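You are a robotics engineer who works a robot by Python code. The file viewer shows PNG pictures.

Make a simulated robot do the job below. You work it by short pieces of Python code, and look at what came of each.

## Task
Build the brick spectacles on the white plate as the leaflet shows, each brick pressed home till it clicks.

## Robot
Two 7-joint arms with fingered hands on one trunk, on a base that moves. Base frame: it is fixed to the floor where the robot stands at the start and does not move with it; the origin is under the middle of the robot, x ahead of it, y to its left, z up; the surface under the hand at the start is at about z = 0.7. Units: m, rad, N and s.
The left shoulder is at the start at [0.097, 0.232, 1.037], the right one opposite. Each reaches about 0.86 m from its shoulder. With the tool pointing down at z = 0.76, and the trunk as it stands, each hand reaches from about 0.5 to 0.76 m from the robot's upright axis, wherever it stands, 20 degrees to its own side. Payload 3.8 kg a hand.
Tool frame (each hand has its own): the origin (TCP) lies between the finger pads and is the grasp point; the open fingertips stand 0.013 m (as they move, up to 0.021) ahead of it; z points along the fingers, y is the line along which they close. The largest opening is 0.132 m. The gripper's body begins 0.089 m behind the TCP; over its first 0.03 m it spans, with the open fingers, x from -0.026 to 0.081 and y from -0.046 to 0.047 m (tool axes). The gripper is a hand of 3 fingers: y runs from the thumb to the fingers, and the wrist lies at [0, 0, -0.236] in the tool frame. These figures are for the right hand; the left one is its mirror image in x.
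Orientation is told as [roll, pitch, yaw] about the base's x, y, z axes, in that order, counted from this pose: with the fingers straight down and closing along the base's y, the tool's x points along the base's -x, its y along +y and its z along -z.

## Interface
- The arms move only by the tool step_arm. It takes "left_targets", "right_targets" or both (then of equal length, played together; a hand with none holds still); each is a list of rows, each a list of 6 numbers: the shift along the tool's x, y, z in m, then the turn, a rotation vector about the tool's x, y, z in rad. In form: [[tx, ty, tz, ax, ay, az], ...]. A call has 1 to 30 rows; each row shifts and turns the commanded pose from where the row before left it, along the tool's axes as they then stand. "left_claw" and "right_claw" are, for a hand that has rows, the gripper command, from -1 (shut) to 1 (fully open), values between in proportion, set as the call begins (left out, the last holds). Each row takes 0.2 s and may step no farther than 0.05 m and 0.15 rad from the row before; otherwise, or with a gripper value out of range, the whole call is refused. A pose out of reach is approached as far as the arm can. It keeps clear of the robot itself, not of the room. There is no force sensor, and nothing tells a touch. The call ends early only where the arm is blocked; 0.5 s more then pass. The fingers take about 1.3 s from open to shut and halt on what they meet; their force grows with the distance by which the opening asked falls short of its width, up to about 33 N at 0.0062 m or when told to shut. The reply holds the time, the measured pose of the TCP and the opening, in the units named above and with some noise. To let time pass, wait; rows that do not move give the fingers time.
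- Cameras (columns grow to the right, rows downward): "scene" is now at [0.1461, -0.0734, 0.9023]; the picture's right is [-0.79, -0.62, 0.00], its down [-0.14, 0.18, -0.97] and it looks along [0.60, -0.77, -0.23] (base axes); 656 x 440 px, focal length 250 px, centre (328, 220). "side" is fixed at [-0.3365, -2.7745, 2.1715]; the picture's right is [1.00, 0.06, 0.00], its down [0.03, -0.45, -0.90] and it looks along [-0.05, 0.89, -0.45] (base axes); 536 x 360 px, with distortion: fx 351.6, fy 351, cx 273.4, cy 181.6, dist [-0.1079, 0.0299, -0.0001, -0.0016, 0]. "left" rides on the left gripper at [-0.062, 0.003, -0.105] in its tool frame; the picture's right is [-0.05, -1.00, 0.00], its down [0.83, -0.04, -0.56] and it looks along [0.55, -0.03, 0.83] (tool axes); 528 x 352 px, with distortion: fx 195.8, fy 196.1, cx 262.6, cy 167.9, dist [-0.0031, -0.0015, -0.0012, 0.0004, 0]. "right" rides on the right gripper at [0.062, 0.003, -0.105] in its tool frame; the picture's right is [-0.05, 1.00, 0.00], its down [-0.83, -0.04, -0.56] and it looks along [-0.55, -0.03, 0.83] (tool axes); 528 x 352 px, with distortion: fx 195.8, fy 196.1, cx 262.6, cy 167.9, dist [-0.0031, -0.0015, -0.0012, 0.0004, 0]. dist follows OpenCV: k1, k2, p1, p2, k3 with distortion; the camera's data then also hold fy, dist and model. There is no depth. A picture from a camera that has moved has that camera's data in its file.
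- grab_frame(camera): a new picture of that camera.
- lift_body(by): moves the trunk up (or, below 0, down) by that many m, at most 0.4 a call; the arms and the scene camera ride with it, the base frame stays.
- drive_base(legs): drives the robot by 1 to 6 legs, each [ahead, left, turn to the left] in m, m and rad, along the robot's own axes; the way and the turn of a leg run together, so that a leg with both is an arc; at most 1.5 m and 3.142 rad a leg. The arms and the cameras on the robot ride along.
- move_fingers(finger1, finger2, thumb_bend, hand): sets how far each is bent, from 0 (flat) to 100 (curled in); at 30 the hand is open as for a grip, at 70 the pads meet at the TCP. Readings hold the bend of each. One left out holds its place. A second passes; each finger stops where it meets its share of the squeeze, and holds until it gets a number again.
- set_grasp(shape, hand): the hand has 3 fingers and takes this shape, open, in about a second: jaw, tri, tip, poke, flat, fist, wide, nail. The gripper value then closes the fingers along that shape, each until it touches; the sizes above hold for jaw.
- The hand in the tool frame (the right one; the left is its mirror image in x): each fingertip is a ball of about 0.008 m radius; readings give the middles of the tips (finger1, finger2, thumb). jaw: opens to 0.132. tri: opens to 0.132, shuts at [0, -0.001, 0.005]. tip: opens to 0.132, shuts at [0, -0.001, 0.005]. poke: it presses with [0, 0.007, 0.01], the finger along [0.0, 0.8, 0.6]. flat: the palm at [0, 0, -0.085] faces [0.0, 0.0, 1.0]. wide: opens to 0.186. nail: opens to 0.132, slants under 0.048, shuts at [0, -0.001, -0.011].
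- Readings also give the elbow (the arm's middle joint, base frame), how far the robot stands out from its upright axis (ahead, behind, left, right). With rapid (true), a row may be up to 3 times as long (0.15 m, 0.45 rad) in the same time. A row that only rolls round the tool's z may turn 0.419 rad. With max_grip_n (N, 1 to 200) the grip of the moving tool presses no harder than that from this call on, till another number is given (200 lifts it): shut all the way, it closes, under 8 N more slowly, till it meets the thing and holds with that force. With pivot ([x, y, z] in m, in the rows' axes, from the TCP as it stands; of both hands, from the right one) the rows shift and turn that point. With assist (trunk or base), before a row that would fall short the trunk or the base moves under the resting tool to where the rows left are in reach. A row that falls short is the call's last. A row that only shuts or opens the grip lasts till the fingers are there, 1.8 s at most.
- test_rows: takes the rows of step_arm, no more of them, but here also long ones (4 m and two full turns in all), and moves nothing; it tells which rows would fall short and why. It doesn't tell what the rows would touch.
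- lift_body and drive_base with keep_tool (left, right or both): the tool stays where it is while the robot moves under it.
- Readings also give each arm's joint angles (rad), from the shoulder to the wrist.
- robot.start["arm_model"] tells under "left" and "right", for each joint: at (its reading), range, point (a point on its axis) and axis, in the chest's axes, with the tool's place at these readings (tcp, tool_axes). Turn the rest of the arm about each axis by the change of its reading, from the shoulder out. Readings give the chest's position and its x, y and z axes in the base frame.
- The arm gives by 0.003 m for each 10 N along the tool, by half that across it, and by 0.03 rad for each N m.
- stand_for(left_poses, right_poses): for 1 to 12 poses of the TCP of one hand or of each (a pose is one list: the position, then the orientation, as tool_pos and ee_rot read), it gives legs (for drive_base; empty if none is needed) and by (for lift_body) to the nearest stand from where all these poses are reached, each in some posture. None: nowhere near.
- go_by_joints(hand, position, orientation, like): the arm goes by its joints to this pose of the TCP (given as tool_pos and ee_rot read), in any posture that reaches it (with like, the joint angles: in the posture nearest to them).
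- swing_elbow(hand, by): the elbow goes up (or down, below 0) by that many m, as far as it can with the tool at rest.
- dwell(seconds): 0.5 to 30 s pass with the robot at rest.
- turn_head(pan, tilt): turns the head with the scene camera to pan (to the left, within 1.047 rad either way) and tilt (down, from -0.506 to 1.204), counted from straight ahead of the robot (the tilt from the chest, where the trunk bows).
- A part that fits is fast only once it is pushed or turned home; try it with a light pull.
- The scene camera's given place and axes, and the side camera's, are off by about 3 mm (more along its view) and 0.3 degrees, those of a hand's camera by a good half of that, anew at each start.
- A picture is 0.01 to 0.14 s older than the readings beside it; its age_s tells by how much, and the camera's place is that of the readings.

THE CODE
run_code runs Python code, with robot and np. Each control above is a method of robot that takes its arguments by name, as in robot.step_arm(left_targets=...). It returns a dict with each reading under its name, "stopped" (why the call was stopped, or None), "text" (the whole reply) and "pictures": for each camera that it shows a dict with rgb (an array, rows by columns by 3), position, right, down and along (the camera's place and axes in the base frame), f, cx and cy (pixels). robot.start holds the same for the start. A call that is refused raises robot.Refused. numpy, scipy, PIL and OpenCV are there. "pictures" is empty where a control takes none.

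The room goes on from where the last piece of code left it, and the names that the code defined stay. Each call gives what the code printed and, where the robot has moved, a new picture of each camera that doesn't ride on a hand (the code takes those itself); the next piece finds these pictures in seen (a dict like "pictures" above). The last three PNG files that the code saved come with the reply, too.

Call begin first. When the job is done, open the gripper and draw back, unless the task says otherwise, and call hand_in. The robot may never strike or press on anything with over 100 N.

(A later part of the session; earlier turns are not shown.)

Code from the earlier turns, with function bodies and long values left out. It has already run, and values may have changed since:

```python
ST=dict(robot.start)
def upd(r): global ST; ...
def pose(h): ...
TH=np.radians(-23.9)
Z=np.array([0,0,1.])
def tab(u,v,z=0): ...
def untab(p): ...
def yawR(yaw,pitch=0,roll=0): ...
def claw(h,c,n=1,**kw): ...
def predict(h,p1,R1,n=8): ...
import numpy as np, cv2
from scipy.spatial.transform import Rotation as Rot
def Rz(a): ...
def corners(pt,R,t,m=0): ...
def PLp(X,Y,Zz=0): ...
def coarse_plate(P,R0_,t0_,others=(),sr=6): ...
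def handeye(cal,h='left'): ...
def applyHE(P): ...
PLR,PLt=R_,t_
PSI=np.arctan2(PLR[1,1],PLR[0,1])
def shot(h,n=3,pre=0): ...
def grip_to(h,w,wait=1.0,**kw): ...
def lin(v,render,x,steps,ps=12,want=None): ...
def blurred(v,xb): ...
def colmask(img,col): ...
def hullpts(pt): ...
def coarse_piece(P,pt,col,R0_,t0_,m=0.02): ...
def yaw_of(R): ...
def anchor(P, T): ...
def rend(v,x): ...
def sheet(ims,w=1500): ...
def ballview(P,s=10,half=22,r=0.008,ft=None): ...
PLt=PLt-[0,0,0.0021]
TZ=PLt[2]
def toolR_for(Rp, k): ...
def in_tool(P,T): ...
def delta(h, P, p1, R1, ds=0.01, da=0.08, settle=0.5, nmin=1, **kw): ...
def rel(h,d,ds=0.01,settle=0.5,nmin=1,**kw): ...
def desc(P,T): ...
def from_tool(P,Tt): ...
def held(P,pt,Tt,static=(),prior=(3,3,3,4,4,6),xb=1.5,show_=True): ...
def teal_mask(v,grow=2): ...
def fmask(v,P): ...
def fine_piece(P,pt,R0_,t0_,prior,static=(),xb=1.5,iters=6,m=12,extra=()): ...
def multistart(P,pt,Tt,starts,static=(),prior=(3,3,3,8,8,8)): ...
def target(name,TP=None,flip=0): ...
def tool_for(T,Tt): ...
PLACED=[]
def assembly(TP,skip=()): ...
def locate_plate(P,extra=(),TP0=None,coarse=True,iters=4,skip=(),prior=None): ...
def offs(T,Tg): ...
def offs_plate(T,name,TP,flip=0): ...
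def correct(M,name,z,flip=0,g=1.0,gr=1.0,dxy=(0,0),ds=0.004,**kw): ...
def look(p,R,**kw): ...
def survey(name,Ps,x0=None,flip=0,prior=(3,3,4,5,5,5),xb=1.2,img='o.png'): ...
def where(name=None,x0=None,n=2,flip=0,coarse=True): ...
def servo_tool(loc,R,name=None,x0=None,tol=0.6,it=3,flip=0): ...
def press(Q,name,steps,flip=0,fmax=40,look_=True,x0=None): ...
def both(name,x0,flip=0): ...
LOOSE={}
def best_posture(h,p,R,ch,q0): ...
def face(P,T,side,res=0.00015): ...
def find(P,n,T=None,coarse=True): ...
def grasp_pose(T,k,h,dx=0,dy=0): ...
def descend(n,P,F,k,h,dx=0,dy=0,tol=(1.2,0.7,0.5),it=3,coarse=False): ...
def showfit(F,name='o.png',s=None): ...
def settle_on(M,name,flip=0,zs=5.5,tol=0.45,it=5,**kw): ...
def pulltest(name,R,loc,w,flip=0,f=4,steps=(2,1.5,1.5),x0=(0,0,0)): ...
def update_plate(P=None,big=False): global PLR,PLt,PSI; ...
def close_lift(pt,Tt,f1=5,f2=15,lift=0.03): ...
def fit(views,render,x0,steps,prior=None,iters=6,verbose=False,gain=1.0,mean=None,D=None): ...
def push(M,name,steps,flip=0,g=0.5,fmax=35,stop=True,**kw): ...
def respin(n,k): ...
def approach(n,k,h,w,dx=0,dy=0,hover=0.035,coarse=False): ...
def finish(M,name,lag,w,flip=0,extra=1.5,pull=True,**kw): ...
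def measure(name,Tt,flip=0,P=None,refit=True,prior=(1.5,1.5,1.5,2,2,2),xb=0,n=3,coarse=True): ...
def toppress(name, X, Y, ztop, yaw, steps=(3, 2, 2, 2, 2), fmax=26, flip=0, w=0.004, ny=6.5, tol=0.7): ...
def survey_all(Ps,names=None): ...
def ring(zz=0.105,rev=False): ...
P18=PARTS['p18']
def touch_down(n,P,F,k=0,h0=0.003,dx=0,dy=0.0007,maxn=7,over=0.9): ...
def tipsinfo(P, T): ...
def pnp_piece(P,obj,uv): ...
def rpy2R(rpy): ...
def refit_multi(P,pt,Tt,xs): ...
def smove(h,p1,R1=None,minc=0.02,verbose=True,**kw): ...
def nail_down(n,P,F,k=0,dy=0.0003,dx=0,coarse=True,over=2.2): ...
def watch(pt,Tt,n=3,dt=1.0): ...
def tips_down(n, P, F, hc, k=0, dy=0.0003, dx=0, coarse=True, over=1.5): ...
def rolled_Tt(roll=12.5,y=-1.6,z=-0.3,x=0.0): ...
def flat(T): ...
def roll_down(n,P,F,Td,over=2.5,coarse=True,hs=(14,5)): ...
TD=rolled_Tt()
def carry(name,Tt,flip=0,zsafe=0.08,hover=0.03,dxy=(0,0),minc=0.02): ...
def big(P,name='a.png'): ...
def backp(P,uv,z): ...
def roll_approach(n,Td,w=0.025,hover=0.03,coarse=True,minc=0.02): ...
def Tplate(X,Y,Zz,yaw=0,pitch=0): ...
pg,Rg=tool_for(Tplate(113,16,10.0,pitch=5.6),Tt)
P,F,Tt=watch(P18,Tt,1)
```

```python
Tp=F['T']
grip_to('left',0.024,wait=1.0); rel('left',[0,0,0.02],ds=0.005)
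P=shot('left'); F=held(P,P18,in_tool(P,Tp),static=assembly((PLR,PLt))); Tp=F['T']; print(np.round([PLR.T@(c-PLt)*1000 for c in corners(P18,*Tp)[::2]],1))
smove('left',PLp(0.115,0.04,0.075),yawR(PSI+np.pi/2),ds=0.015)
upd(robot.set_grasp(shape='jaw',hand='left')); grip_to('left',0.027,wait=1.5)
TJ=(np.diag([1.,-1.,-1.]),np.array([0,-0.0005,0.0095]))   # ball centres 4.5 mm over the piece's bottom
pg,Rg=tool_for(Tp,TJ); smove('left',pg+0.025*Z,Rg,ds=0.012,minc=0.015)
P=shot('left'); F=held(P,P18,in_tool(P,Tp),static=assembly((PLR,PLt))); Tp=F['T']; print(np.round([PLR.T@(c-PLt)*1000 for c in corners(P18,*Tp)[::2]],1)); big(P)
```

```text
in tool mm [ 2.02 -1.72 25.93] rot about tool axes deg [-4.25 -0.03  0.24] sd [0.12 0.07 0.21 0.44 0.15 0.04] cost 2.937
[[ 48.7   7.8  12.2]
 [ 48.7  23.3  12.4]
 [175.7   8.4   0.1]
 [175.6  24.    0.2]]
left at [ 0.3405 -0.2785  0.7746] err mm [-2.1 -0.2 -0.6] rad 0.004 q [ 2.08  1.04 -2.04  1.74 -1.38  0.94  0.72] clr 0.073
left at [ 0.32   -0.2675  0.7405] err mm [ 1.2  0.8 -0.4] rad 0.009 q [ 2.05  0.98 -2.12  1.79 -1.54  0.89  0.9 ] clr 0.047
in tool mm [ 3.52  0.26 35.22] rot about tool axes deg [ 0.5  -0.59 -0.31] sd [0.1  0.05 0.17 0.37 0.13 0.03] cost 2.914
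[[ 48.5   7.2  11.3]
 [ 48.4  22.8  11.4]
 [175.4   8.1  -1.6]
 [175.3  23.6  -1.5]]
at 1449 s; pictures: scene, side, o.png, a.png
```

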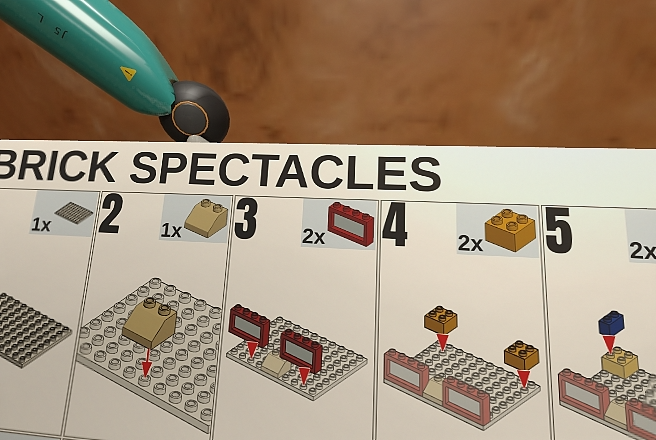

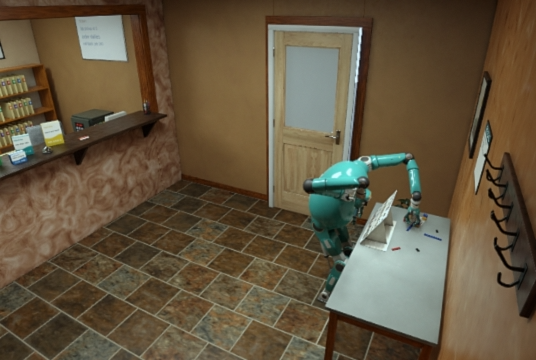

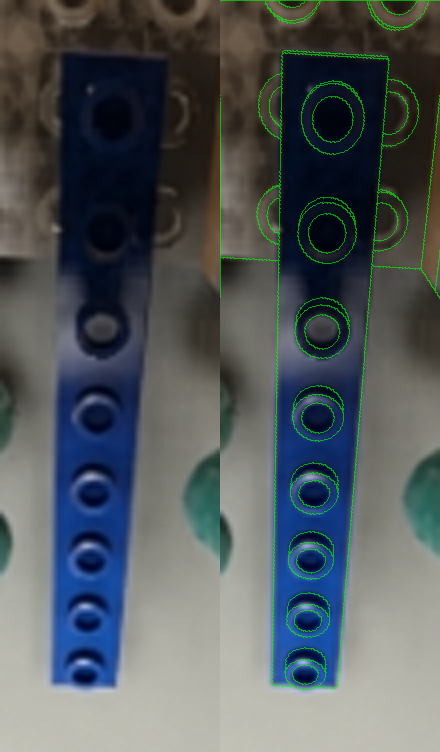

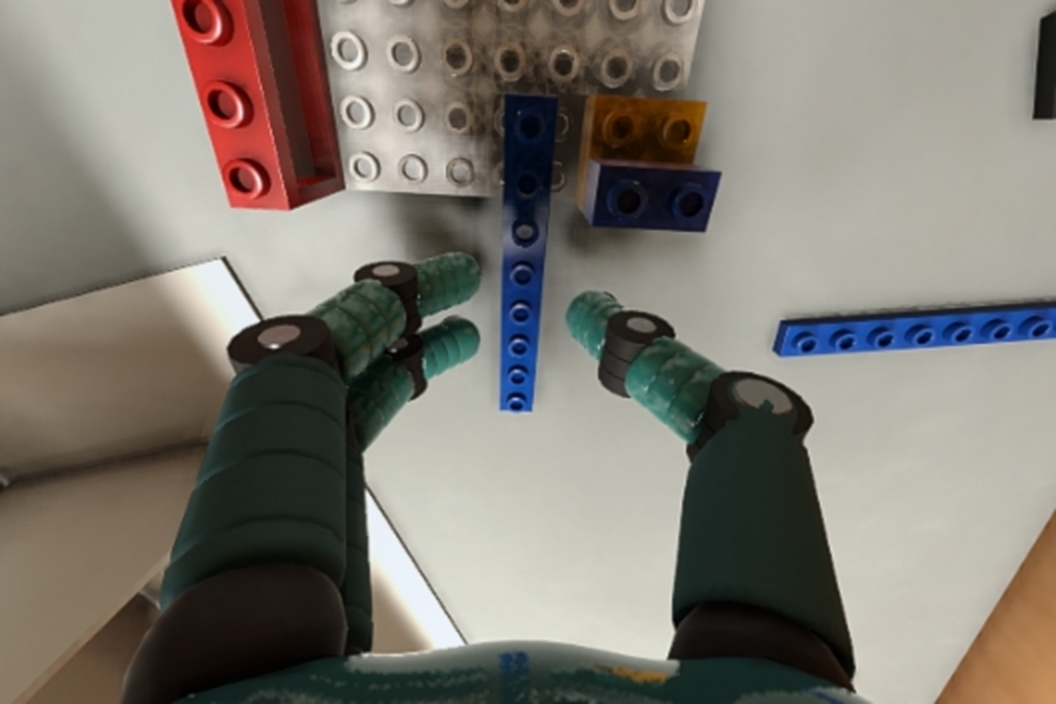

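```python
def servo_grip(pt,Tp,P,Td,hs,static=(),prior=(3,3,3,2,2,4),tol=0.8):
    for h in hs:
        for i in range(3):
            p,R=tool_for(Tp,Td); delta('left',P,p+h*1e-3*Z,R,ds=0.005,da=0.05)
            P=shot('left'); F=held(P,pt,in_tool(P,Tp),static=static,prior=prior,show_=False); Tp=F['T']; p,R=tool_for(Tp,Td); e=(p+h*1e-3*Z-P['tp'])*1000
            print('   h',h,'err',np.round(e,1),tipsinfo(P,Tp).tolist())
            if np.linalg.norm(e[:2])<tol*(1 if h<4 else 1.6) and abs(e[2])<1.0: break
    showfit(F); return P,F,Tp
TJ=(np.diag([1.,-1.,-1.]),np.array([0.002,-0.0008,0.0100]))
P,F,Tp=servo_grip(P18,Tp,P,TJ,(10,2.5),static=assembly((PLR,PLt)))
for s in (1.5,1.5):
    p,R=tool_for(Tp,TJ); e=p-P['tp']; e[2]=0
    rel('left',0.4*e-s*1e-3*Z); P=shot('left'); F=held(P,P18,in_tool(P,Tp),static=assembly((PLR,PLt))); Tp=F['T']; print(tipsinfo(P,Tp).tolist())
```

```text
in tool mm [ 3.38 -0.53 19.86] rot about tool axes deg [0.13 0.36 0.25] sd [0.08 0.04 0.13 0.38 0.11 0.02] cost 2.84
   h 10 err [-0.3 -0.1  0. ] [[-15.1, -21.8, 15.0], [9.3, -22.3, 15.2], [-4.0, 22.7, 15.9]]
in tool mm [ 2.64 -0.46 12.62] rot about tool axes deg [-0.49 -0.18 -0.21] sd [0.07 0.04 0.11 0.31 0.09 0.02] cost 2.717
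   h 2.5 err [-0.4 -0.2 -0.2] [[-14.6, -21.7, 7.4], [9.7, -22.4, 7.8], [-3.2, 22.7, 8.9]]
in tool mm [ 2.42 -0.42 11.09] rot about tool axes deg [-0.69 -0.22 -0.21] sd [0.07 0.04 0.1  0.39 0.09 0.02] cost 2.79
[[-14.4, -21.6, 5.8], [10.0, -22.3, 6.2], [-3.0, 22.7, 7.5]]
in tool mm [ 2.51 -0.49  9.93] rot about tool axes deg [-0.33 -0.11 -0.21] sd [0.08 0.04 0.12 0.36 0.08 0.03] cost 2.654
[[-14.5, -21.7, 4.8], [8.9, -21.9, 5.3], [-3.0, 22.7, 6.2]]
at 1461 s; pictures: scene, side, o.png
```

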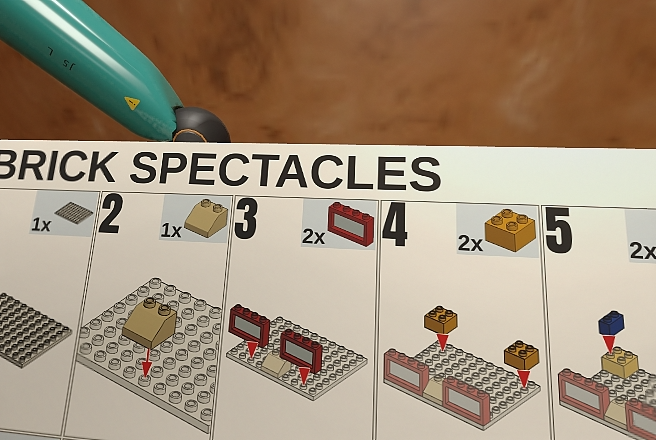

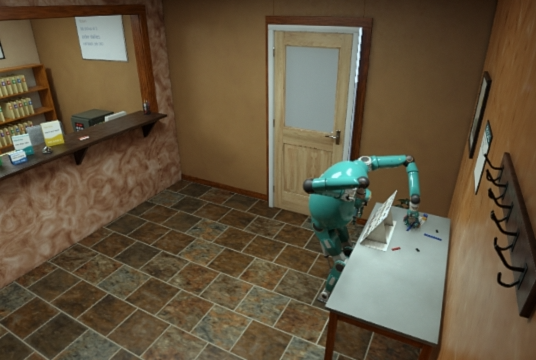

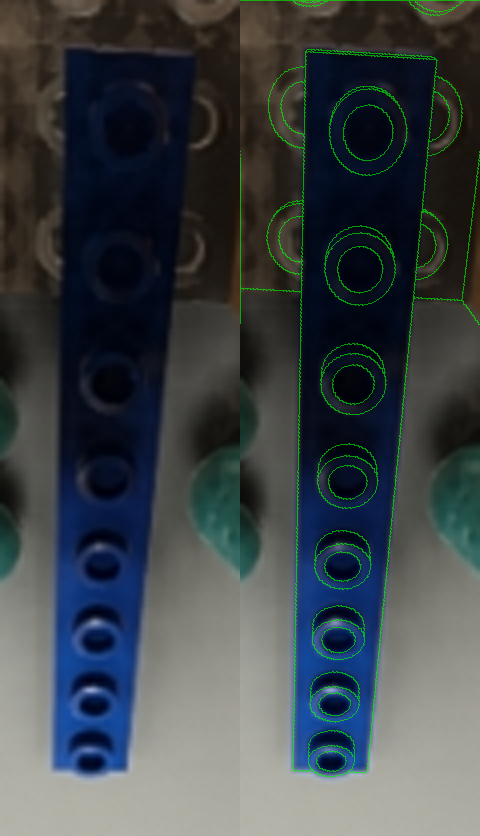

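```python
pa,Ra=pose('left'); piv=pa+Ra@[0,0.021,0.005]; dR=Rot.from_rotvec(Ra[:,0]*np.radians(-2.2)).as_matrix()
pb=piv+dR@(pa-piv); Rb=dR@Ra; print('thumb dz mm',((pb+Rb@[0,-0.022,0.004])-(pa+Ra@[0,-0.022,0.004]))[2]*1000)
assert ((pb+Rb@[0,-0.022,0.004])-(pa+Ra@[0,-0.022,0.004]))[2]<0
delta('left',dict(tp=pa,tR=Ra),pb-0.0003*Z,Rb,ds=0.002,da=0.02)
P=shot('left'); F=held(P,P18,in_tool(P,Tp),static=assembly((PLR,PLt))); Tp=F['T']; print(tipsinfo(P,Tp).tolist()); Tt=F['Tt']
claw('left',-1,max_grip_n=5); upd(robot.dwell(seconds=1.0))
P,F,Tt=watch(P18,Tt,1)
rel('left',[0,0,0.008],ds=0.004,settle=0)
P,F,Tt=watch(P18,Tt,3,1.5)
```

```text
thumb dz mm -1.6431721992412607
in tool mm [ 1.5  -0.81  9.07] rot about tool axes deg [ 1.63 -0.25  0.01] sd [0.07 0.04 0.1  0.35 0.08 0.02] cost 2.765
[[-13.4, -21.9, 4.6], [10.4, -22.2, 5.6], [-2.1, 22.5, 4.5]]
in tool mm [ 1.39 -0.03  8.43] rot about tool axes deg [ 2.75 -0.19  0.83] sd [0.08 0.05 0.12 0.4  0.09 0.03] cost 2.857
  t 1466.2 w 0.013 [[-13.3, -14.3, 3.9], [11.4, -14.2, 4.4], [-1.8, 15.0, 3.4]] z 6.6
in tool mm [ 1.48 -0.05  8.48] rot about tool axes deg [3.07 0.93 0.88] sd [0.07 0.05 0.11 0.37 0.08 0.03] cost 2.89
  t 1468.1 w 0.013 [[-13.7, -14.3, 2.8], [11.4, -14.2, 4.3], [-1.8, 15.0, 3.4]] z 13.5
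in tool mm [ 1.49 -0.59  8.83] rot about tool axes deg [ 1.36 -0.09  1.7 ] sd [0.07 0.04 0.11 0.35 0.07 0.02] cost 2.887
  t 1470.7 w 0.0121 [[-13.2, -14.0, 4.3], [10.7, -14.1, 4.0], [-2.1, 14.4, 4.2]] z 13.0
in tool mm [ 1.12 -0.25  8.52] rot about tool axes deg [ 1.5  -1.8   1.12] sd [0.07 0.06 0.11 0.38 0.08 0.03] cost 2.816
  t 1473.2 w 0.0119 [[-13.1, -14.4, 3.6], [11.8, -14.2, 4.7], [-1.7, 14.7, 3.8]] z 13.4
at 1473 s; pictures: scene, side, o.png
```

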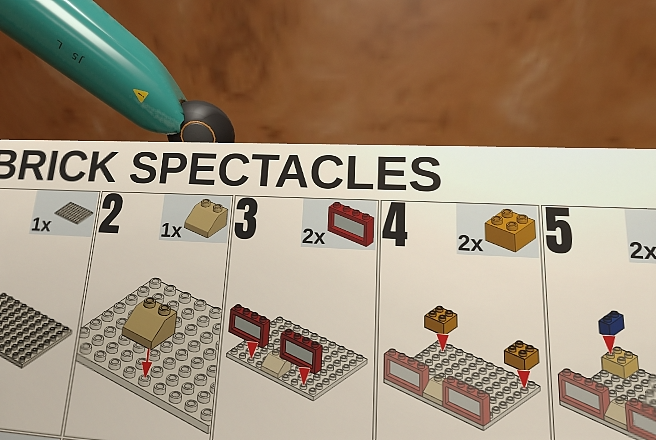

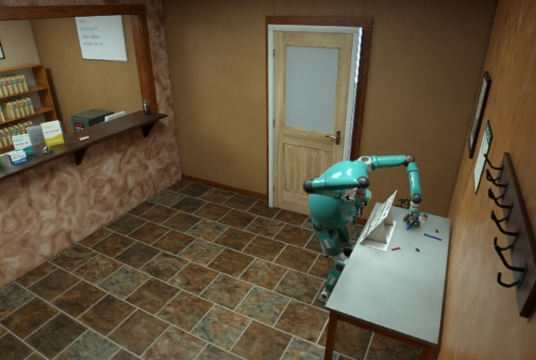

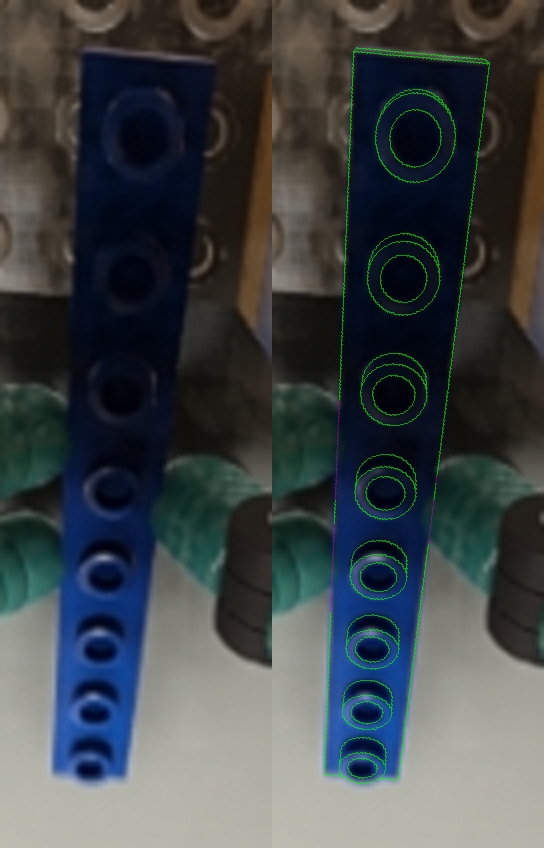

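```python
claw('left',-1,max_grip_n=15); upd(robot.dwell(seconds=0.5))
P,F,Tt=watch(P18,Tt,5,1.5)
```

```text
in tool mm [ 1.56 -0.04  8.53] rot about tool axes deg [ 1.63 -0.48  0.58] sd [0.09 0.05 0.13 0.4  0.09 0.03] cost 2.956
  t 1475.2 w 0.0122 [[-14.1, -12.5, 3.7], [11.4, -14.1, 4.4], [-0.9, 14.1, 3.8]] z 13.3
in tool mm [ 1.51 -0.03  8.44] rot about tool axes deg [ 1.6  -0.54  0.58] sd [0.08 0.05 0.13 0.37 0.09 0.03] cost 2.901
  t 1477.8 w 0.0122 [[-14.0, -12.5, 3.6], [11.4, -14.1, 4.3], [-0.9, 14.1, 3.7]] z 13.4
in tool mm [ 1.5  -0.02  8.43] rot about tool axes deg [ 1.58 -0.54  0.57] sd [0.08 0.05 0.13 0.37 0.08 0.03] cost 2.868
  t 1480.3 w 0.0122 [[-14.0, -12.5, 3.5], [11.4, -14.1, 4.3], [-0.9, 14.1, 3.7]] z 13.4
in tool mm [ 1.52 -0.03  8.46] rot about tool axes deg [ 1.59 -0.53  0.58] sd [0.08 0.05 0.12 0.37 0.08 0.03] cost 2.883
  t 1482.8 w 0.0122 [[-14.0, -12.5, 3.6], [11.4, -14.1, 4.4], [-0.9, 14.1, 3.8]] z 13.4
in tool mm [ 1.53 -0.02  8.47] rot about tool axes deg [ 1.57 -0.53  0.58] sd [0.08 0.05 0.12 0.36 0.08 0.03] cost 2.888
  t 1485.3 w 0.0122 [[-14.0, -12.5, 3.6], [11.4, -14.1, 4.4], [-0.9, 14.1, 3.8]] z 13.4
at 1485 s; pictures: scene, side, o.png
```

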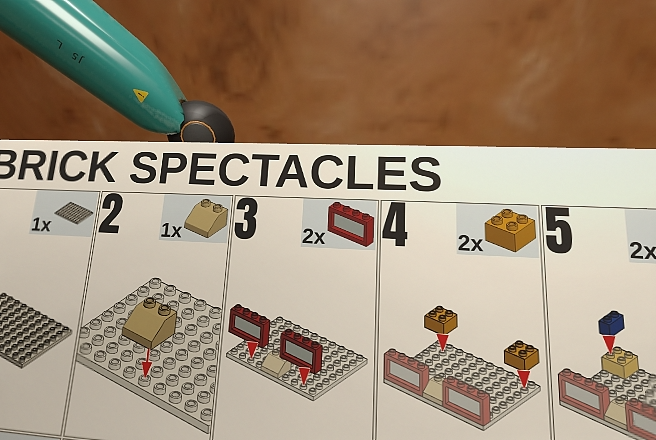

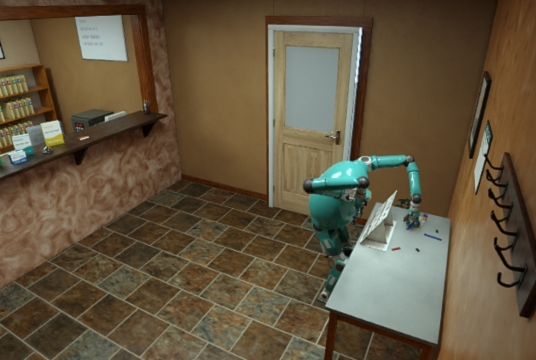

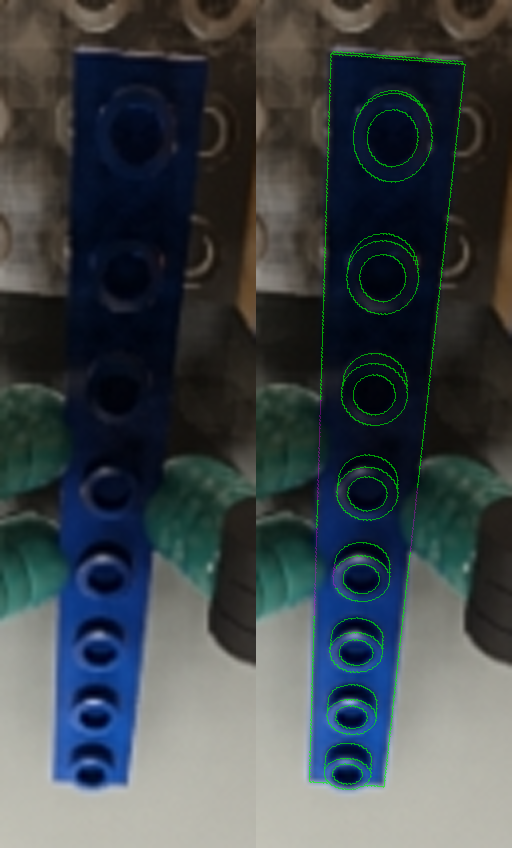

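```python
rel('left',[0,0,0.07],ds=0.012)
P,F,Tt=watch(P18,Tt,1)
assert P['w']>0.009
carry('armL',Tt,zsafe=0.078,hover=0.02)
M=measure('armL',Tt); showfit(M['F']); big(M['P']); print(M['P']['w'])
```

```text
in tool mm [ 1.71 -0.08  8.86] rot about tool axes deg [ 1.94 -0.23  0.58] sd [0.08 0.05 0.11 0.39 0.08 0.03] cost 3.18
  t 1488.4 w 0.0122 [[-14.2, -12.5, 4.1], [11.2, -14.1, 4.8], [-1.1, 14.1, 4.1]] z 82.3
left at [ 0.3566 -0.0873  0.7874] err mm [ 0.6 -1.6  0.3] rad 0.009 q [ 2.07  1.36 -2.15  1.54 -1.17  0.96  1.68] clr 0.154
left at [ 0.356  -0.0848  0.7761] err mm [1.1 0.9 2.2] rad 0.009 q [ 2.04  1.36 -2.15  1.54 -1.18  0.92  1.69] clr 0.152
off XYZ [-1.76 -0.38 24.12] rot [-0.13  2.25  0.38] | plate [ 0.3  0.5 -0.6] [-0.01 -0.1   0.28] 3.434 | in tool mm [ 1.19 -0.11  7.89] rot about tool axes deg [ 4.15 -0.54  0.4 ] 3.102
0.0129
at 1497 s; pictures: scene, side, o.png, a.png
```

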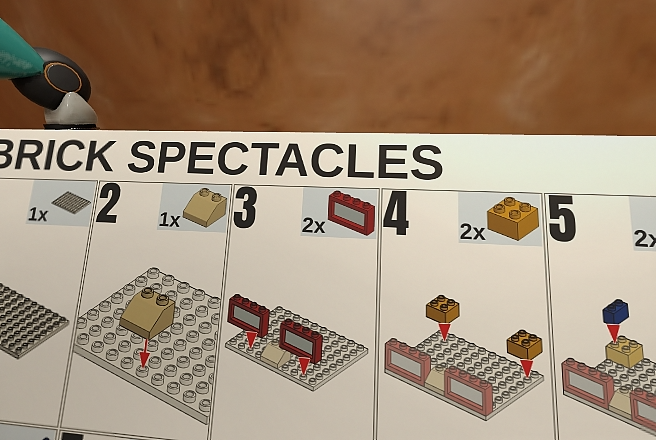

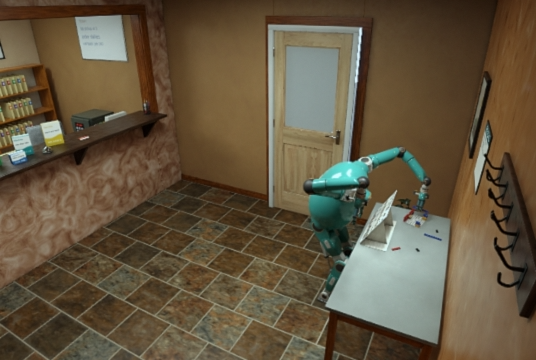

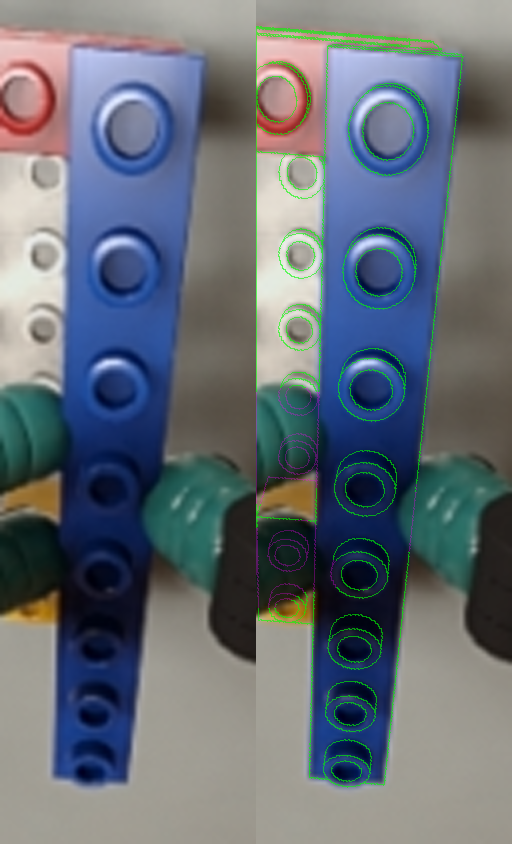

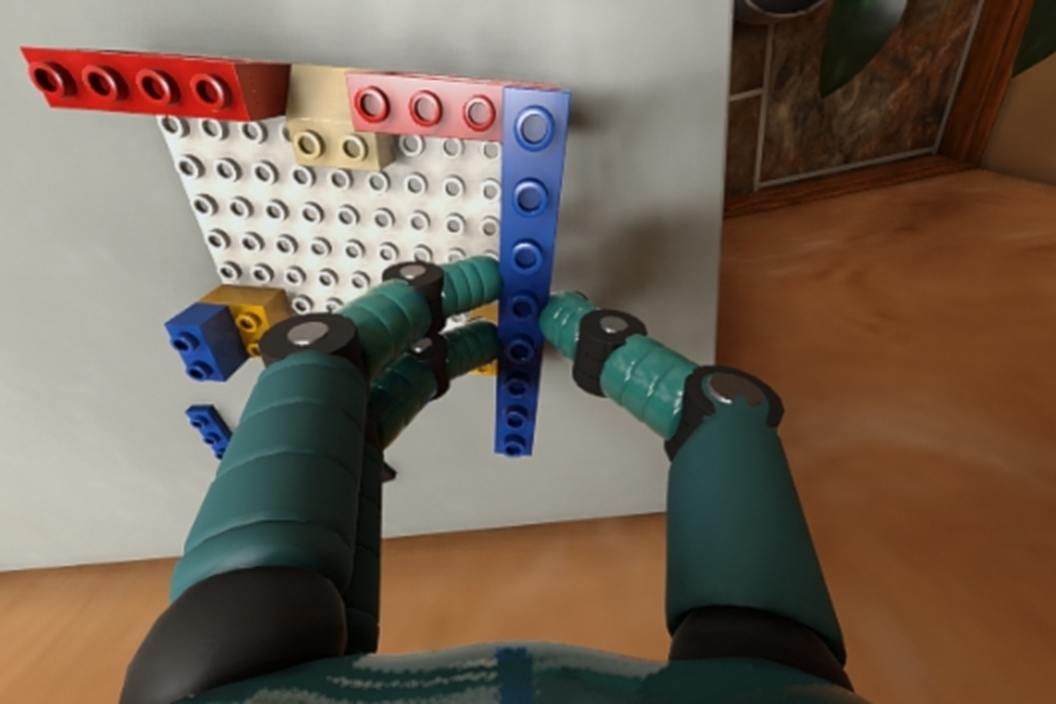

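```python
claw('left',-1,max_grip_n=25); upd(robot.dwell(seconds=0.7))
M=measure('armL',M['Tt']); print(M['P']['w'],tipsinfo(M['P'],M['T']).tolist())
correct(M,'armL',10,gr=0.7); M=measure('armL',M['Tt'])
M=settle_on(M,'armL',zs=6.0,tol=0.35,it=6); showfit(M['F']); print(tipsinfo(M['P'],M['T']).tolist())
```

```text
off XYZ [-1.9  -0.36 24.19] rot [-0.11  2.3   0.45] | plate [ 0.3  0.6 -0.7] [-0.01 -0.11  0.28] 3.534 | in tool mm [ 1.23 -0.26  7.8 ] rot about tool axes deg [ 4.19 -0.51  0.34] 3.191
0.012500000000000002 [[-13.1, -13.7, 3.6], [10.9, -13.3, 3.6], [-1.2, 13.4, 3.5]]
off XYZ [ 0.51 -0.62  9.25] rot [0.06 0.67 0.08] | plate [ 1.   0.2 -0.7] [ 0.05 -0.1   0.2 ] 3.472 | in tool mm [ 1.28 -0.24  7.89] rot about tool axes deg [ 4.07 -0.4   0.32] 3.209
off XYZ [-1.01  0.92  6.25] rot [0.25 0.21 0.1 ] | plate [ 0.8 -0.5 -1.1] [0.06 0.02 0.14] 3.431 | in tool mm [ 1.27 -0.23  7.88] rot about tool axes deg [ 4.06 -0.39  0.3 ] 3.172
off XYZ [0.01 0.06 6.38] rot [-0.04 -0.65 -0.23] | plate [ 1.3 -0.6 -1.5] [ 0.02 -0.    0.19] 3.449 | in tool mm [ 1.31 -0.51  7.78] rot about tool axes deg [ 3.31 -0.37  0.29] 3.168
[[-12.6, -13.1, 4.1], [10.5, -13.5, 5.2], [-0.7, 13.3, 4.4]]
at 1508 s; pictures: scene, side, o.png
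```

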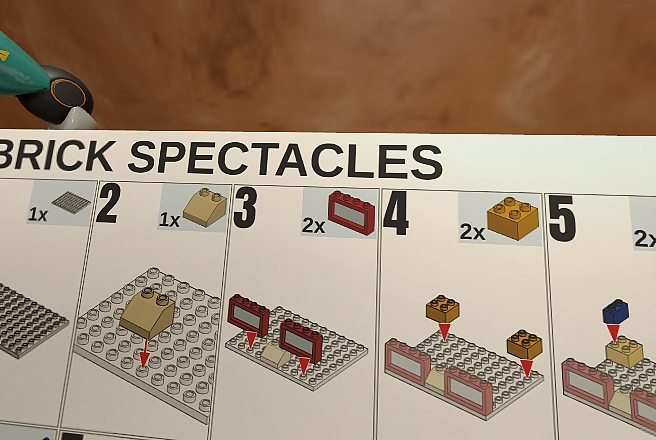

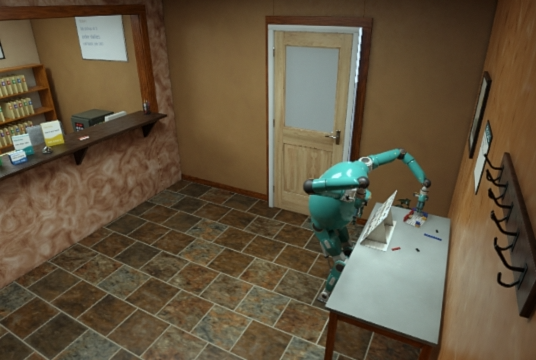

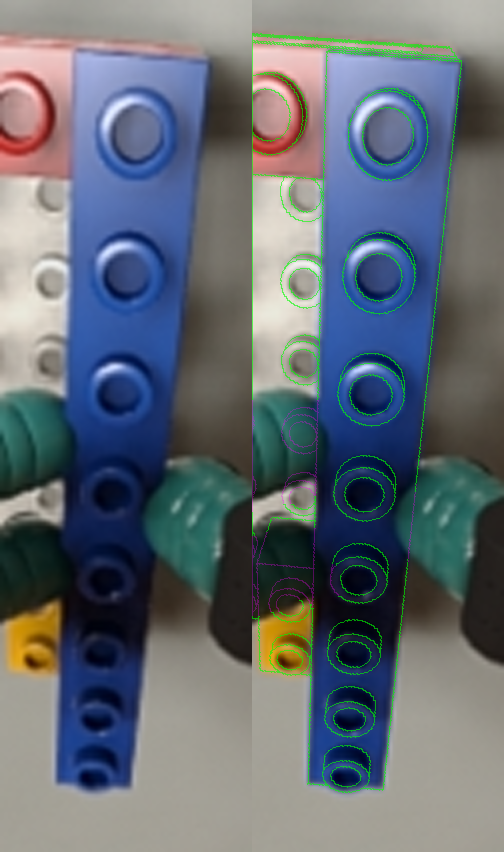

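```python
M,lag=push(M,'armL',[1.2,1,1,1,1,1,1,1.2,1.2,1.2,1.2],fmax=22); showfit(M['F']); print(tipsinfo(M['P'],M['T']).tolist())
```

```text
off XYZ [0.06 0.03 4.77] rot [-0.05 -0.82 -0.24] | plate [ 1.8 -0.5  0.1] [0.04 0.03 0.19] 3.44 | in tool mm [ 1.3  -0.49  7.77] rot about tool axes deg [ 3.16 -0.36  0.29] 3.137
    cmd 1.2 tool moved [ 0.03 -0.02 -1.62] F~ -1.4 ft z [4.4 3.4 2.6]
off XYZ [ 0.04 -0.01  3.9 ] rot [ 0.22 -1.07 -0.1 ] | plate [1.7 0.3 0.2] [ 0.02 -0.    0.18] 3.491 | in tool mm [ 1.31 -0.47  7.73] rot about tool axes deg [ 2.88 -0.11  0.19] 3.195
    cmd 2.2 tool moved [-0.   -0.07 -2.55] F~ -1.2 ft z [4.4 3.4 2.6]
off XYZ [-0.08  0.17  3.27] rot [ 0.34 -1.08  0.02] | plate [ 3.3 -0.5 -0.7] [ 0.02 -0.    0.11] 3.48 | in tool mm [ 1.34 -0.55  7.56] rot about tool axes deg [2.87 0.01 0.14] 3.191
    cmd 3.2 tool moved [-0.03  0.08 -3.33] F~ -0.4 ft z [4.4 3.4 2.6]
off XYZ [-0.09  0.17  2.94] rot [ 0.41 -1.03  0.02] | plate [ 2.4  0.2 -0.9] [ 0.06 -0.01  0.1 ] 3.52 | in tool mm [ 1.32 -0.53  7.39] rot about tool axes deg [2.91 0.   0.15] 3.212
    cmd 4.2 tool moved [-0.05  0.09 -3.84] F~ 1.2 ft z [4.4 3.4 2.6]
off XYZ [-0.11  0.13  3.  ] rot [ 0.39 -0.92  0.02] | plate [ 1.6  0.8 -1.2] [ 0.07 -0.03  0.08] 3.455 | in tool mm [ 1.31 -0.52  7.37] rot about tool axes deg [ 3.   -0.01  0.16] 3.156
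    cmd 5.2 tool moved [-0.08  0.06 -3.8 ] F~ 4.7 ft z [4.4 3.4 2.6]
off XYZ [-0.08  0.15  2.52] rot [ 0.87 -1.29  0.02] | plate [ 1.8  0.7 -0.6] [ 0.03 -0.03  0.08] 3.446 | in tool mm [ 1.26 -0.45  7.13] rot about tool axes deg [2.63 0.43 0.18] 3.168
    cmd 6.2 tool moved [-0.1   0.13 -4.52] F~ 5.6 ft z [4.4 3.4 2.6]
off XYZ [-0.06  0.16  2.09] rot [ 1.29 -1.21  0.03] | plate [ 1.8  0.8 -0.6] [ 0.02 -0.04  0.07] 3.465 | in tool mm [ 1.27 -0.45  7.08] rot about tool axes deg [2.7  0.84 0.19] 3.218
    cmd 7.2 tool moved [-0.08  0.13 -5.01] F~ 7.3 ft z [4.4 3.4 2.6]
off XYZ [-0.03  0.22  1.68] rot [ 1.61 -1.19  0.06] | plate [ 2.3  0.2 -1.3] [ 0.16 -0.03 -0.  ] 3.502 | in tool mm [ 1.28 -0.43  7.02] rot about tool axes deg [2.73 1.13 0.19] 3.218
    cmd 8.4 tool moved [-0.06  0.18 -5.48] F~ 9.7 ft z [4.4 3.4 2.6]
off XYZ [-0.04  0.26  1.48] rot [ 1.62 -0.16  0.07] | plate [ 2.5  0.3 -1.2] [ 0.13 -0.07 -0.  ] 3.453 | in tool mm [ 1.24 -0.35  6.89] rot about tool axes deg [3.72 1.12 0.18] 3.245
    cmd 9.6 tool moved [-0.15  0.25 -5.81] F~ 12.6 ft z [5.3 3.4 3.2]
off XYZ [-0.06  0.2   0.33] rot [ 0.51 -0.2   0.05] | plate [ 2.5  1.7 -0.4] [ 0.15 -0.07 -0.03] 3.492 | in tool mm [ 1.13 -0.29  6.77] rot about tool axes deg [3.68 0.02 0.18] 3.239
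    cmd 10.799999999999999 tool moved [-0.21  0.31 -7.09] F~ 12.4 ft z [5.3 3.4 3.2]
[[-12.6, -13.5, 2.3], [10.7, -13.3, 4.2], [-2.0, 11.7, 2.8]]
at 1529 s; pictures: scene, side, o.png
```

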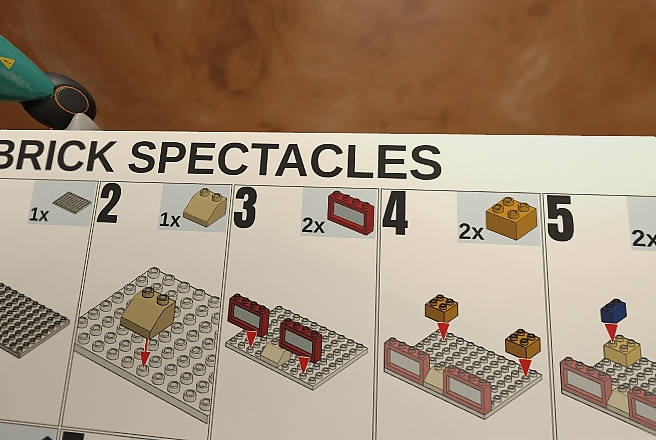

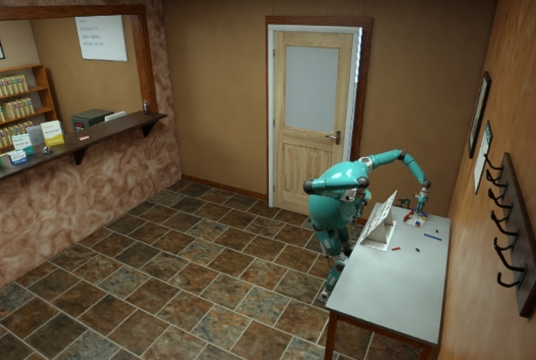

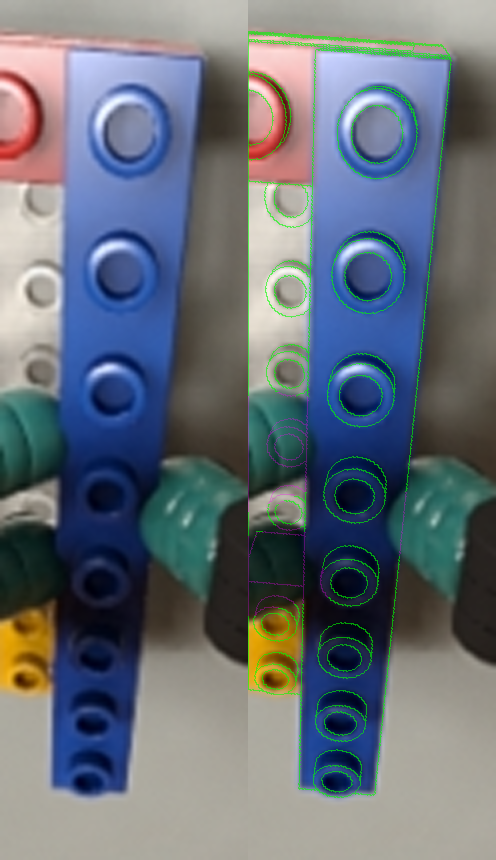

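```python
M,lag2=push(M,'armL',[1.2,1.2],stop=False); print(tipsinfo(M['P'],M['T']).tolist())
ok,M=finish(M,'armL',lag+lag2,0.026,extra=0)
```

```text
off XYZ [-0.07  0.17 -0.09] rot [0.25 0.34 0.06] | plate [ 1.   0.3 -0.6] [ 0.11 -0.03  0.  ] 3.433 | in tool mm [ 1.07 -0.27  6.52] rot about tool axes deg [ 4.21 -0.28  0.2 ] 3.182
    cmd 1.2 tool moved [-0.02  0.03 -0.67] F~ 1.8 ft z [5.3 3.4 3.2]
off XYZ [-0.03  0.18 -0.12] rot [0.21 0.21 0.04] | plate [ 1.1  0.4 -0.5] [ 0.16 -0.06  0.01] 3.45 | in tool mm [ 1.17 -0.26  6.45] rot about tool axes deg [ 4.04 -0.38  0.2 ] 3.208
    cmd 2.4 tool moved [ 0.03 -0.07 -0.77] F~ 5.4 ft z [5.3 3.4 3.2]
[[-12.6, -13.5, 2.0], [10.7, -13.3, 4.1], [-2.0, 11.7, 2.4]]
off XYZ [-0.04  0.22 -0.15] rot [0.3  0.43 0.03] | plate [ 2.7  1.  -0.5] [ 0.16 -0.02 -0.07] 3.524 | in tool mm [ 1.44 -0.45  8.46] rot about tool axes deg [ 4.36 -0.06  0.19] 3.234
    pull 2 plate tilt 0.16
off XYZ [-0.04  0.18 -0.02] rot [0.26 0.41 0.03] | plate [ 1.4 -0.6 -0.6] [ 0.17  0.12 -0.1 ] 3.482 | in tool mm [ 1.34 -0.44  8.8 ] rot about tool axes deg [ 4.47 -0.09  0.22] 3.252
    pull 3.5 plate tilt 0.21
off XYZ [-0.04  0.17 -0.06] rot [0.27 0.32 0.04] | plate [1.9 2.3 1.1] [ 0.18  0.4  -0.14] 3.458 | in tool mm [ 1.34 -0.44  8.84] rot about tool axes deg [ 4.67 -0.08  0.26] 3.226
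    pull 5.0 plate tilt 0.44
off XYZ [-0.06  0.18  0.  ] rot [0.27 0.24 0.03] | plate [1.2 0.6 1.4] [0.19 1.3  0.11] 3.486 | in tool mm [ 1.34 -0.5   8.84] rot about tool axes deg [ 5.49 -0.05  0.02] 3.248
    pull 6.5 plate tilt 1.32
FAST
at 1549 s; pictures: scene, side
```

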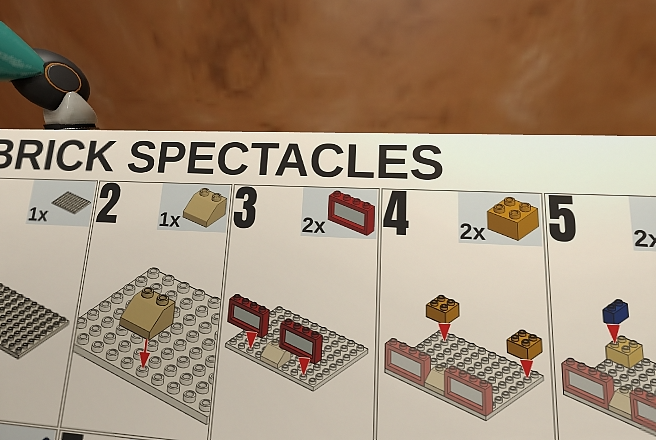

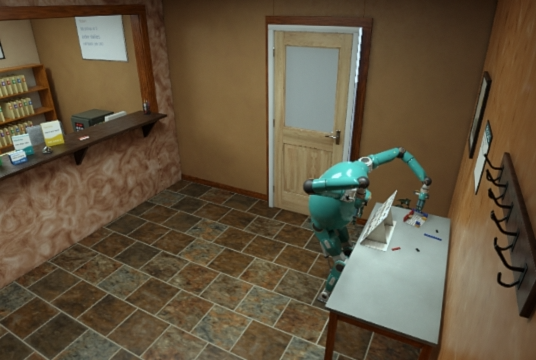

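```python
PLACED.append('armL')
rel('left',[0,0,0.015],ds=0.01); FP=update_plate()
print(ST['robot x, y, heading'],untab(np.r_[ST['robot x, y, heading'][:2],0]),ST['trunk travel left (down, up)'])
for n_,pos_,yw in [('A mid',(0.487,-0.331),-9),('A end',(0.45,-0.325),-9),('tile1',(0.509,-0.237),-75.6)]:
    for Td in (rolled_Tt(0,0,-3),TD):
        pg,Rg=tool_for((Rz(TH+np.radians(yw)),tab(*pos_,TZ)),Td); w_,mm_,ee_,q_=predict('left',pg,Rg); print(n_,w_,round(mm_,2),round(ee_,4),np.round(q_,2))
```

```text
plate moved [1.4 1.9 0.2] [ 0.15  0.01 -0.41] cost 3.486
[0.045, -0.532, -0.426] [-0.1676 -0.4757  0.    ] [-0.407, 0.075]
A mid {'upper': 0.034, 'fore': 0.055, 'hand': 0.065, 'cam': 0.142, 'fing': 0.081} 0.47 0.0 [ 1.82  0.45 -1.98  0.58 -1.01  1.1   1.84]
A mid {'upper': 0.03, 'fore': 0.05, 'hand': 0.068, 'cam': 0.136, 'fing': 0.081} 0.45 0.0 [ 1.85  0.33 -2.06  0.52 -1.15  1.17  1.98]
A end {'upper': 0.069, 'fore': 0.089, 'hand': 0.102, 'cam': 0.126, 'fing': 0.118} 0.46 0.0 [ 1.89  0.61 -2.03  0.97 -1.09  0.96  2.04]
A end {'upper': 0.068, 'fore': 0.089, 'hand': 0.105, 'cam': 0.121, 'fing': 0.118} 0.43 0.0 [ 1.94  0.49 -2.11  0.94 -1.22  1.06  2.22]
tile1 {'upper': 0.002, 'fore': 0.022, 'hand': 0.044, 'cam': 0.082, 'fing': 0.023} 0.16 0.0076 [ 1.7   0.43 -1.75  0.19 -1.13  1.23  0.34]
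tile1 {'upper': 0.077, 'fore': 0.094, 'hand': 0.063, 'cam': 0.106, 'fing': 0.025} 0.48 0.0 [ 1.83  0.74 -1.98  0.96 -1.32  0.83  0.86]
at 1552 s; pictures: scene, side
```

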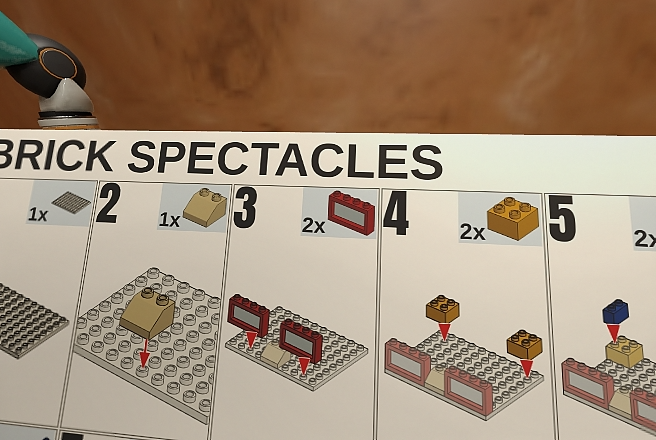

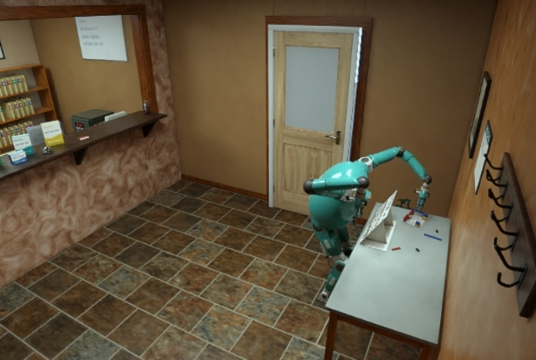

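```python
rel('left',[0,0,0.02],ds=0.01)
Tp=LOOSE['p18A'][2]; TE=rolled_Tt(0,-0.5,-2.0,x=36.0); pg,Rg=tool_for(flat(Tp),TE)
smove('left',np.r_[pg[:2],TZ+0.11],Rg,ds=0.025)
upd(robot.set_grasp(shape='nail',hand='left')); grip_to('left',0.028,wait=1.0)
smove('left',pg+0.035*Z,Rg,ds=0.015)
P=shot('left'); F=find(P,'p18A',coarse=True); F=find(P,'p18A',coarse=False); showfit(F); big(P)
```

```text
left at [ 0.4505 -0.3241  0.8105] err mm [0.1 2.3 0.3] rad 0.007 q [ 2.08  0.75 -1.99  1.14 -1.08  1.11  2.08] clr 0.1
left at [ 0.4518 -0.3263  0.732 ] err mm [ 0.4 -0.3 -0.6] rad 0.004 q [ 1.94  0.65 -2.    1.02 -1.11  1.02  2.06] clr 0.089
p18A iou err 0.05 at [ 0.4845 -0.3307  0.6995] -9.2 moved mm [-2.   1.7 -0.1] cost 2.691 | in tool mm [32.88 -0.63 32.63] rot about tool axes deg [-0.04  0.01  0.22]
p18A iou err 0 at [ 0.4846 -0.3307  0.6994] -9.2 moved mm [ 0.1 -0.  -0.1] cost 2.69 | in tool mm [32.96 -0.64 32.74] rot about tool axes deg [0.06 0.07 0.23]
at 1564 s; pictures: scene, side, o.png, a.png
```

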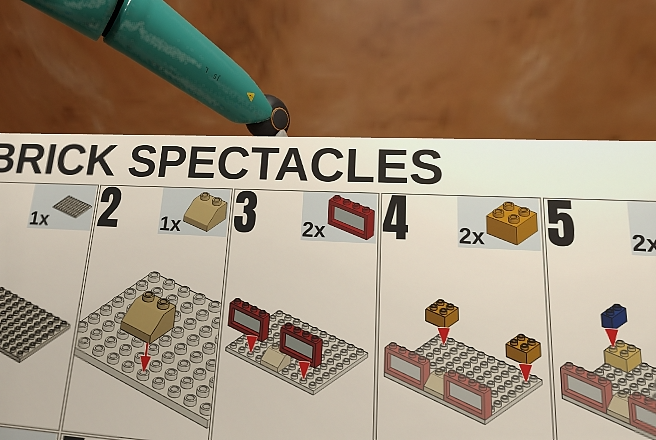

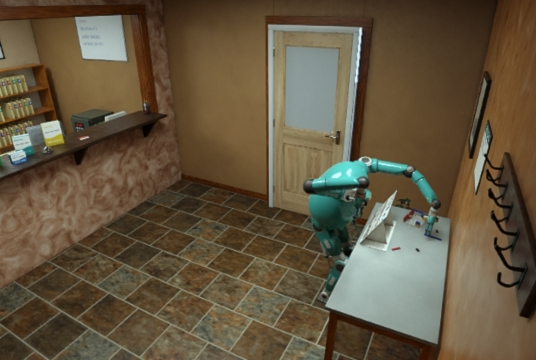

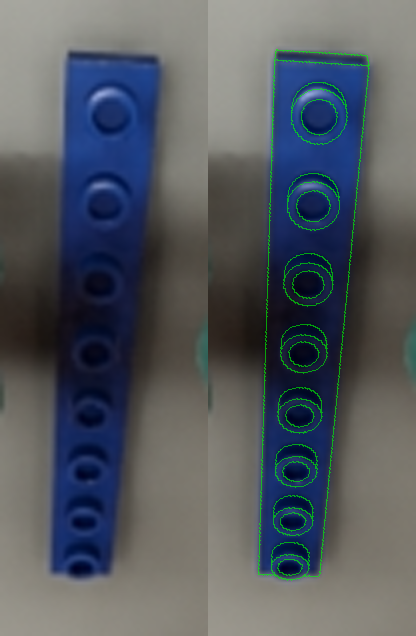

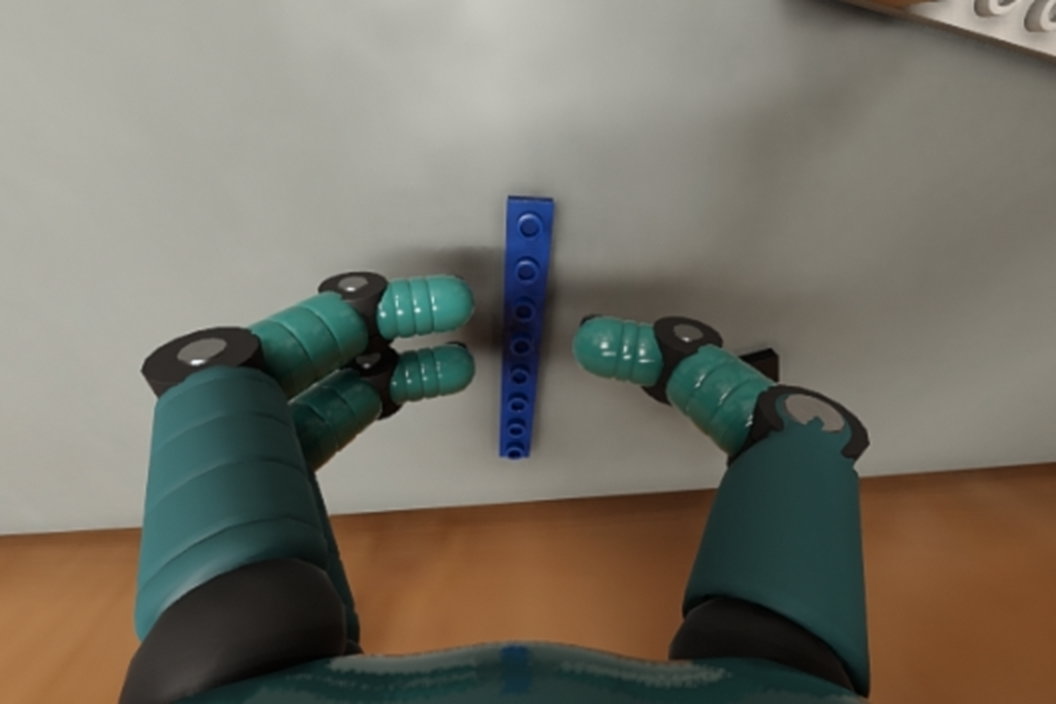

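```python
TE=rolled_Tt(0,-0.8,-2.5,x=33.0)
P,F=roll_down('p18A',P,F,TE,over=0.0,hs=(12,4))
Tt=in_tool(P,F['T'])
claw('left',-1,max_grip_n=3); upd(robot.dwell(seconds=1.0))
P,F,Tt=watch(P18,Tt,1)
pg,Rg=tool_for((Rz(TH+np.radians(-90)),tab(0.355,-0.365,TZ)),(rolled_Tt(0)[0],Tt[1])); pg[2]=pose('left')[0][2]+0.0005
smove('left',pg,Rg,ds=0.005,da=0.06)
P,F,Tt=watch(P18,Tt,1); big(P)
```

```text
p18A iou err 0.05 at [ 0.4861 -0.3305  0.7003] -9.2 moved mm [ 1.5 -0.5  0.9] cost 2.701 | in tool mm [33.65 -1.02  9.91] rot about tool axes deg [-0.13  0.01 -0.27]
p18A iou err 0.05 at [ 0.4849 -0.3306  0.7001] -9.3 moved mm [-1.1  0.4 -0.2] cost 2.705 | in tool mm [32.92 -0.45  1.42] rot about tool axes deg [ 0.44 -0.01  0.24]
p18A iou err 0 at [ 0.4852 -0.3322  0.7014] -9.3 moved mm [-0.4 -1.6  1.3] cost 2.697 | in tool mm [32.93 -0.34  0.05] rot about tool axes deg [0.55 0.03 0.26]
   over goal [0.2 0.2 2.4] w 0.0297 [[-45.1, -22.9, 11.5], [-21.0, -22.3, 11.1], [-33.1, 22.9, 12.5]]
p18A iou err 0 at [ 0.486  -0.3312  0.6996] -9.3 moved mm [ 1.2  0.6 -1.8] cost 2.787 | in tool mm [32.86 -0.2  -1.35] rot about tool axes deg [0.64 0.04 0.25]
   over goal [0.4 0.3 1. ] w 0.0297 [[-45.1, -22.8, 10.1], [-21.0, -22.2, 9.7], [-33.1, 23.1, 11.0]]
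p18A iou err 0 at [ 0.4859 -0.3308  0.6999] -9.3 moved mm [0.1 0.4 0.3] cost 2.665 | in tool mm [31.94 -0.81 -2.55] rot about tool axes deg [0.7  0.09 0.23]
   over goal [ 0.8 -0.7 -0.2] w 0.0286 [[-44.1, -23.4, 9.0], [-20.0, -22.8, 8.6], [-32.1, 22.5, 9.8]]
in tool mm [31.85 -2.07 -2.28] rot about tool axes deg [1.23 0.03 0.4 ] sd [0.14 0.04 0.14 0.32 0.1  0.02] cost 2.735
  t 1580.7 w 0.0104 [[-43.6, -14.0, 9.4], [-19.7, -13.8, 9.1], [-31.5, 14.2, 9.0]] z -0.2
left at [ 0.3517 -0.3332  0.6986] err mm [-1.1  0.5  0.5] rad 0.006 q [ 1.93  0.79 -2.02  1.53 -1.42  0.86  1.08] clr 0.069
in tool mm [32.2  -2.84 -2.37] rot about tool axes deg [ 0.94  0.4  -0.72] sd [0.12 0.04 0.12 0.3  0.09 0.03] cost 2.882
  t 1587.3 w 0.0104 [[-44.2, -13.9, 9.6], [-20.3, -14.2, 9.1], [-31.6, 14.0, 9.2]] z 0.6
at 1587 s; pictures: scene, side, o.png, a.png
```

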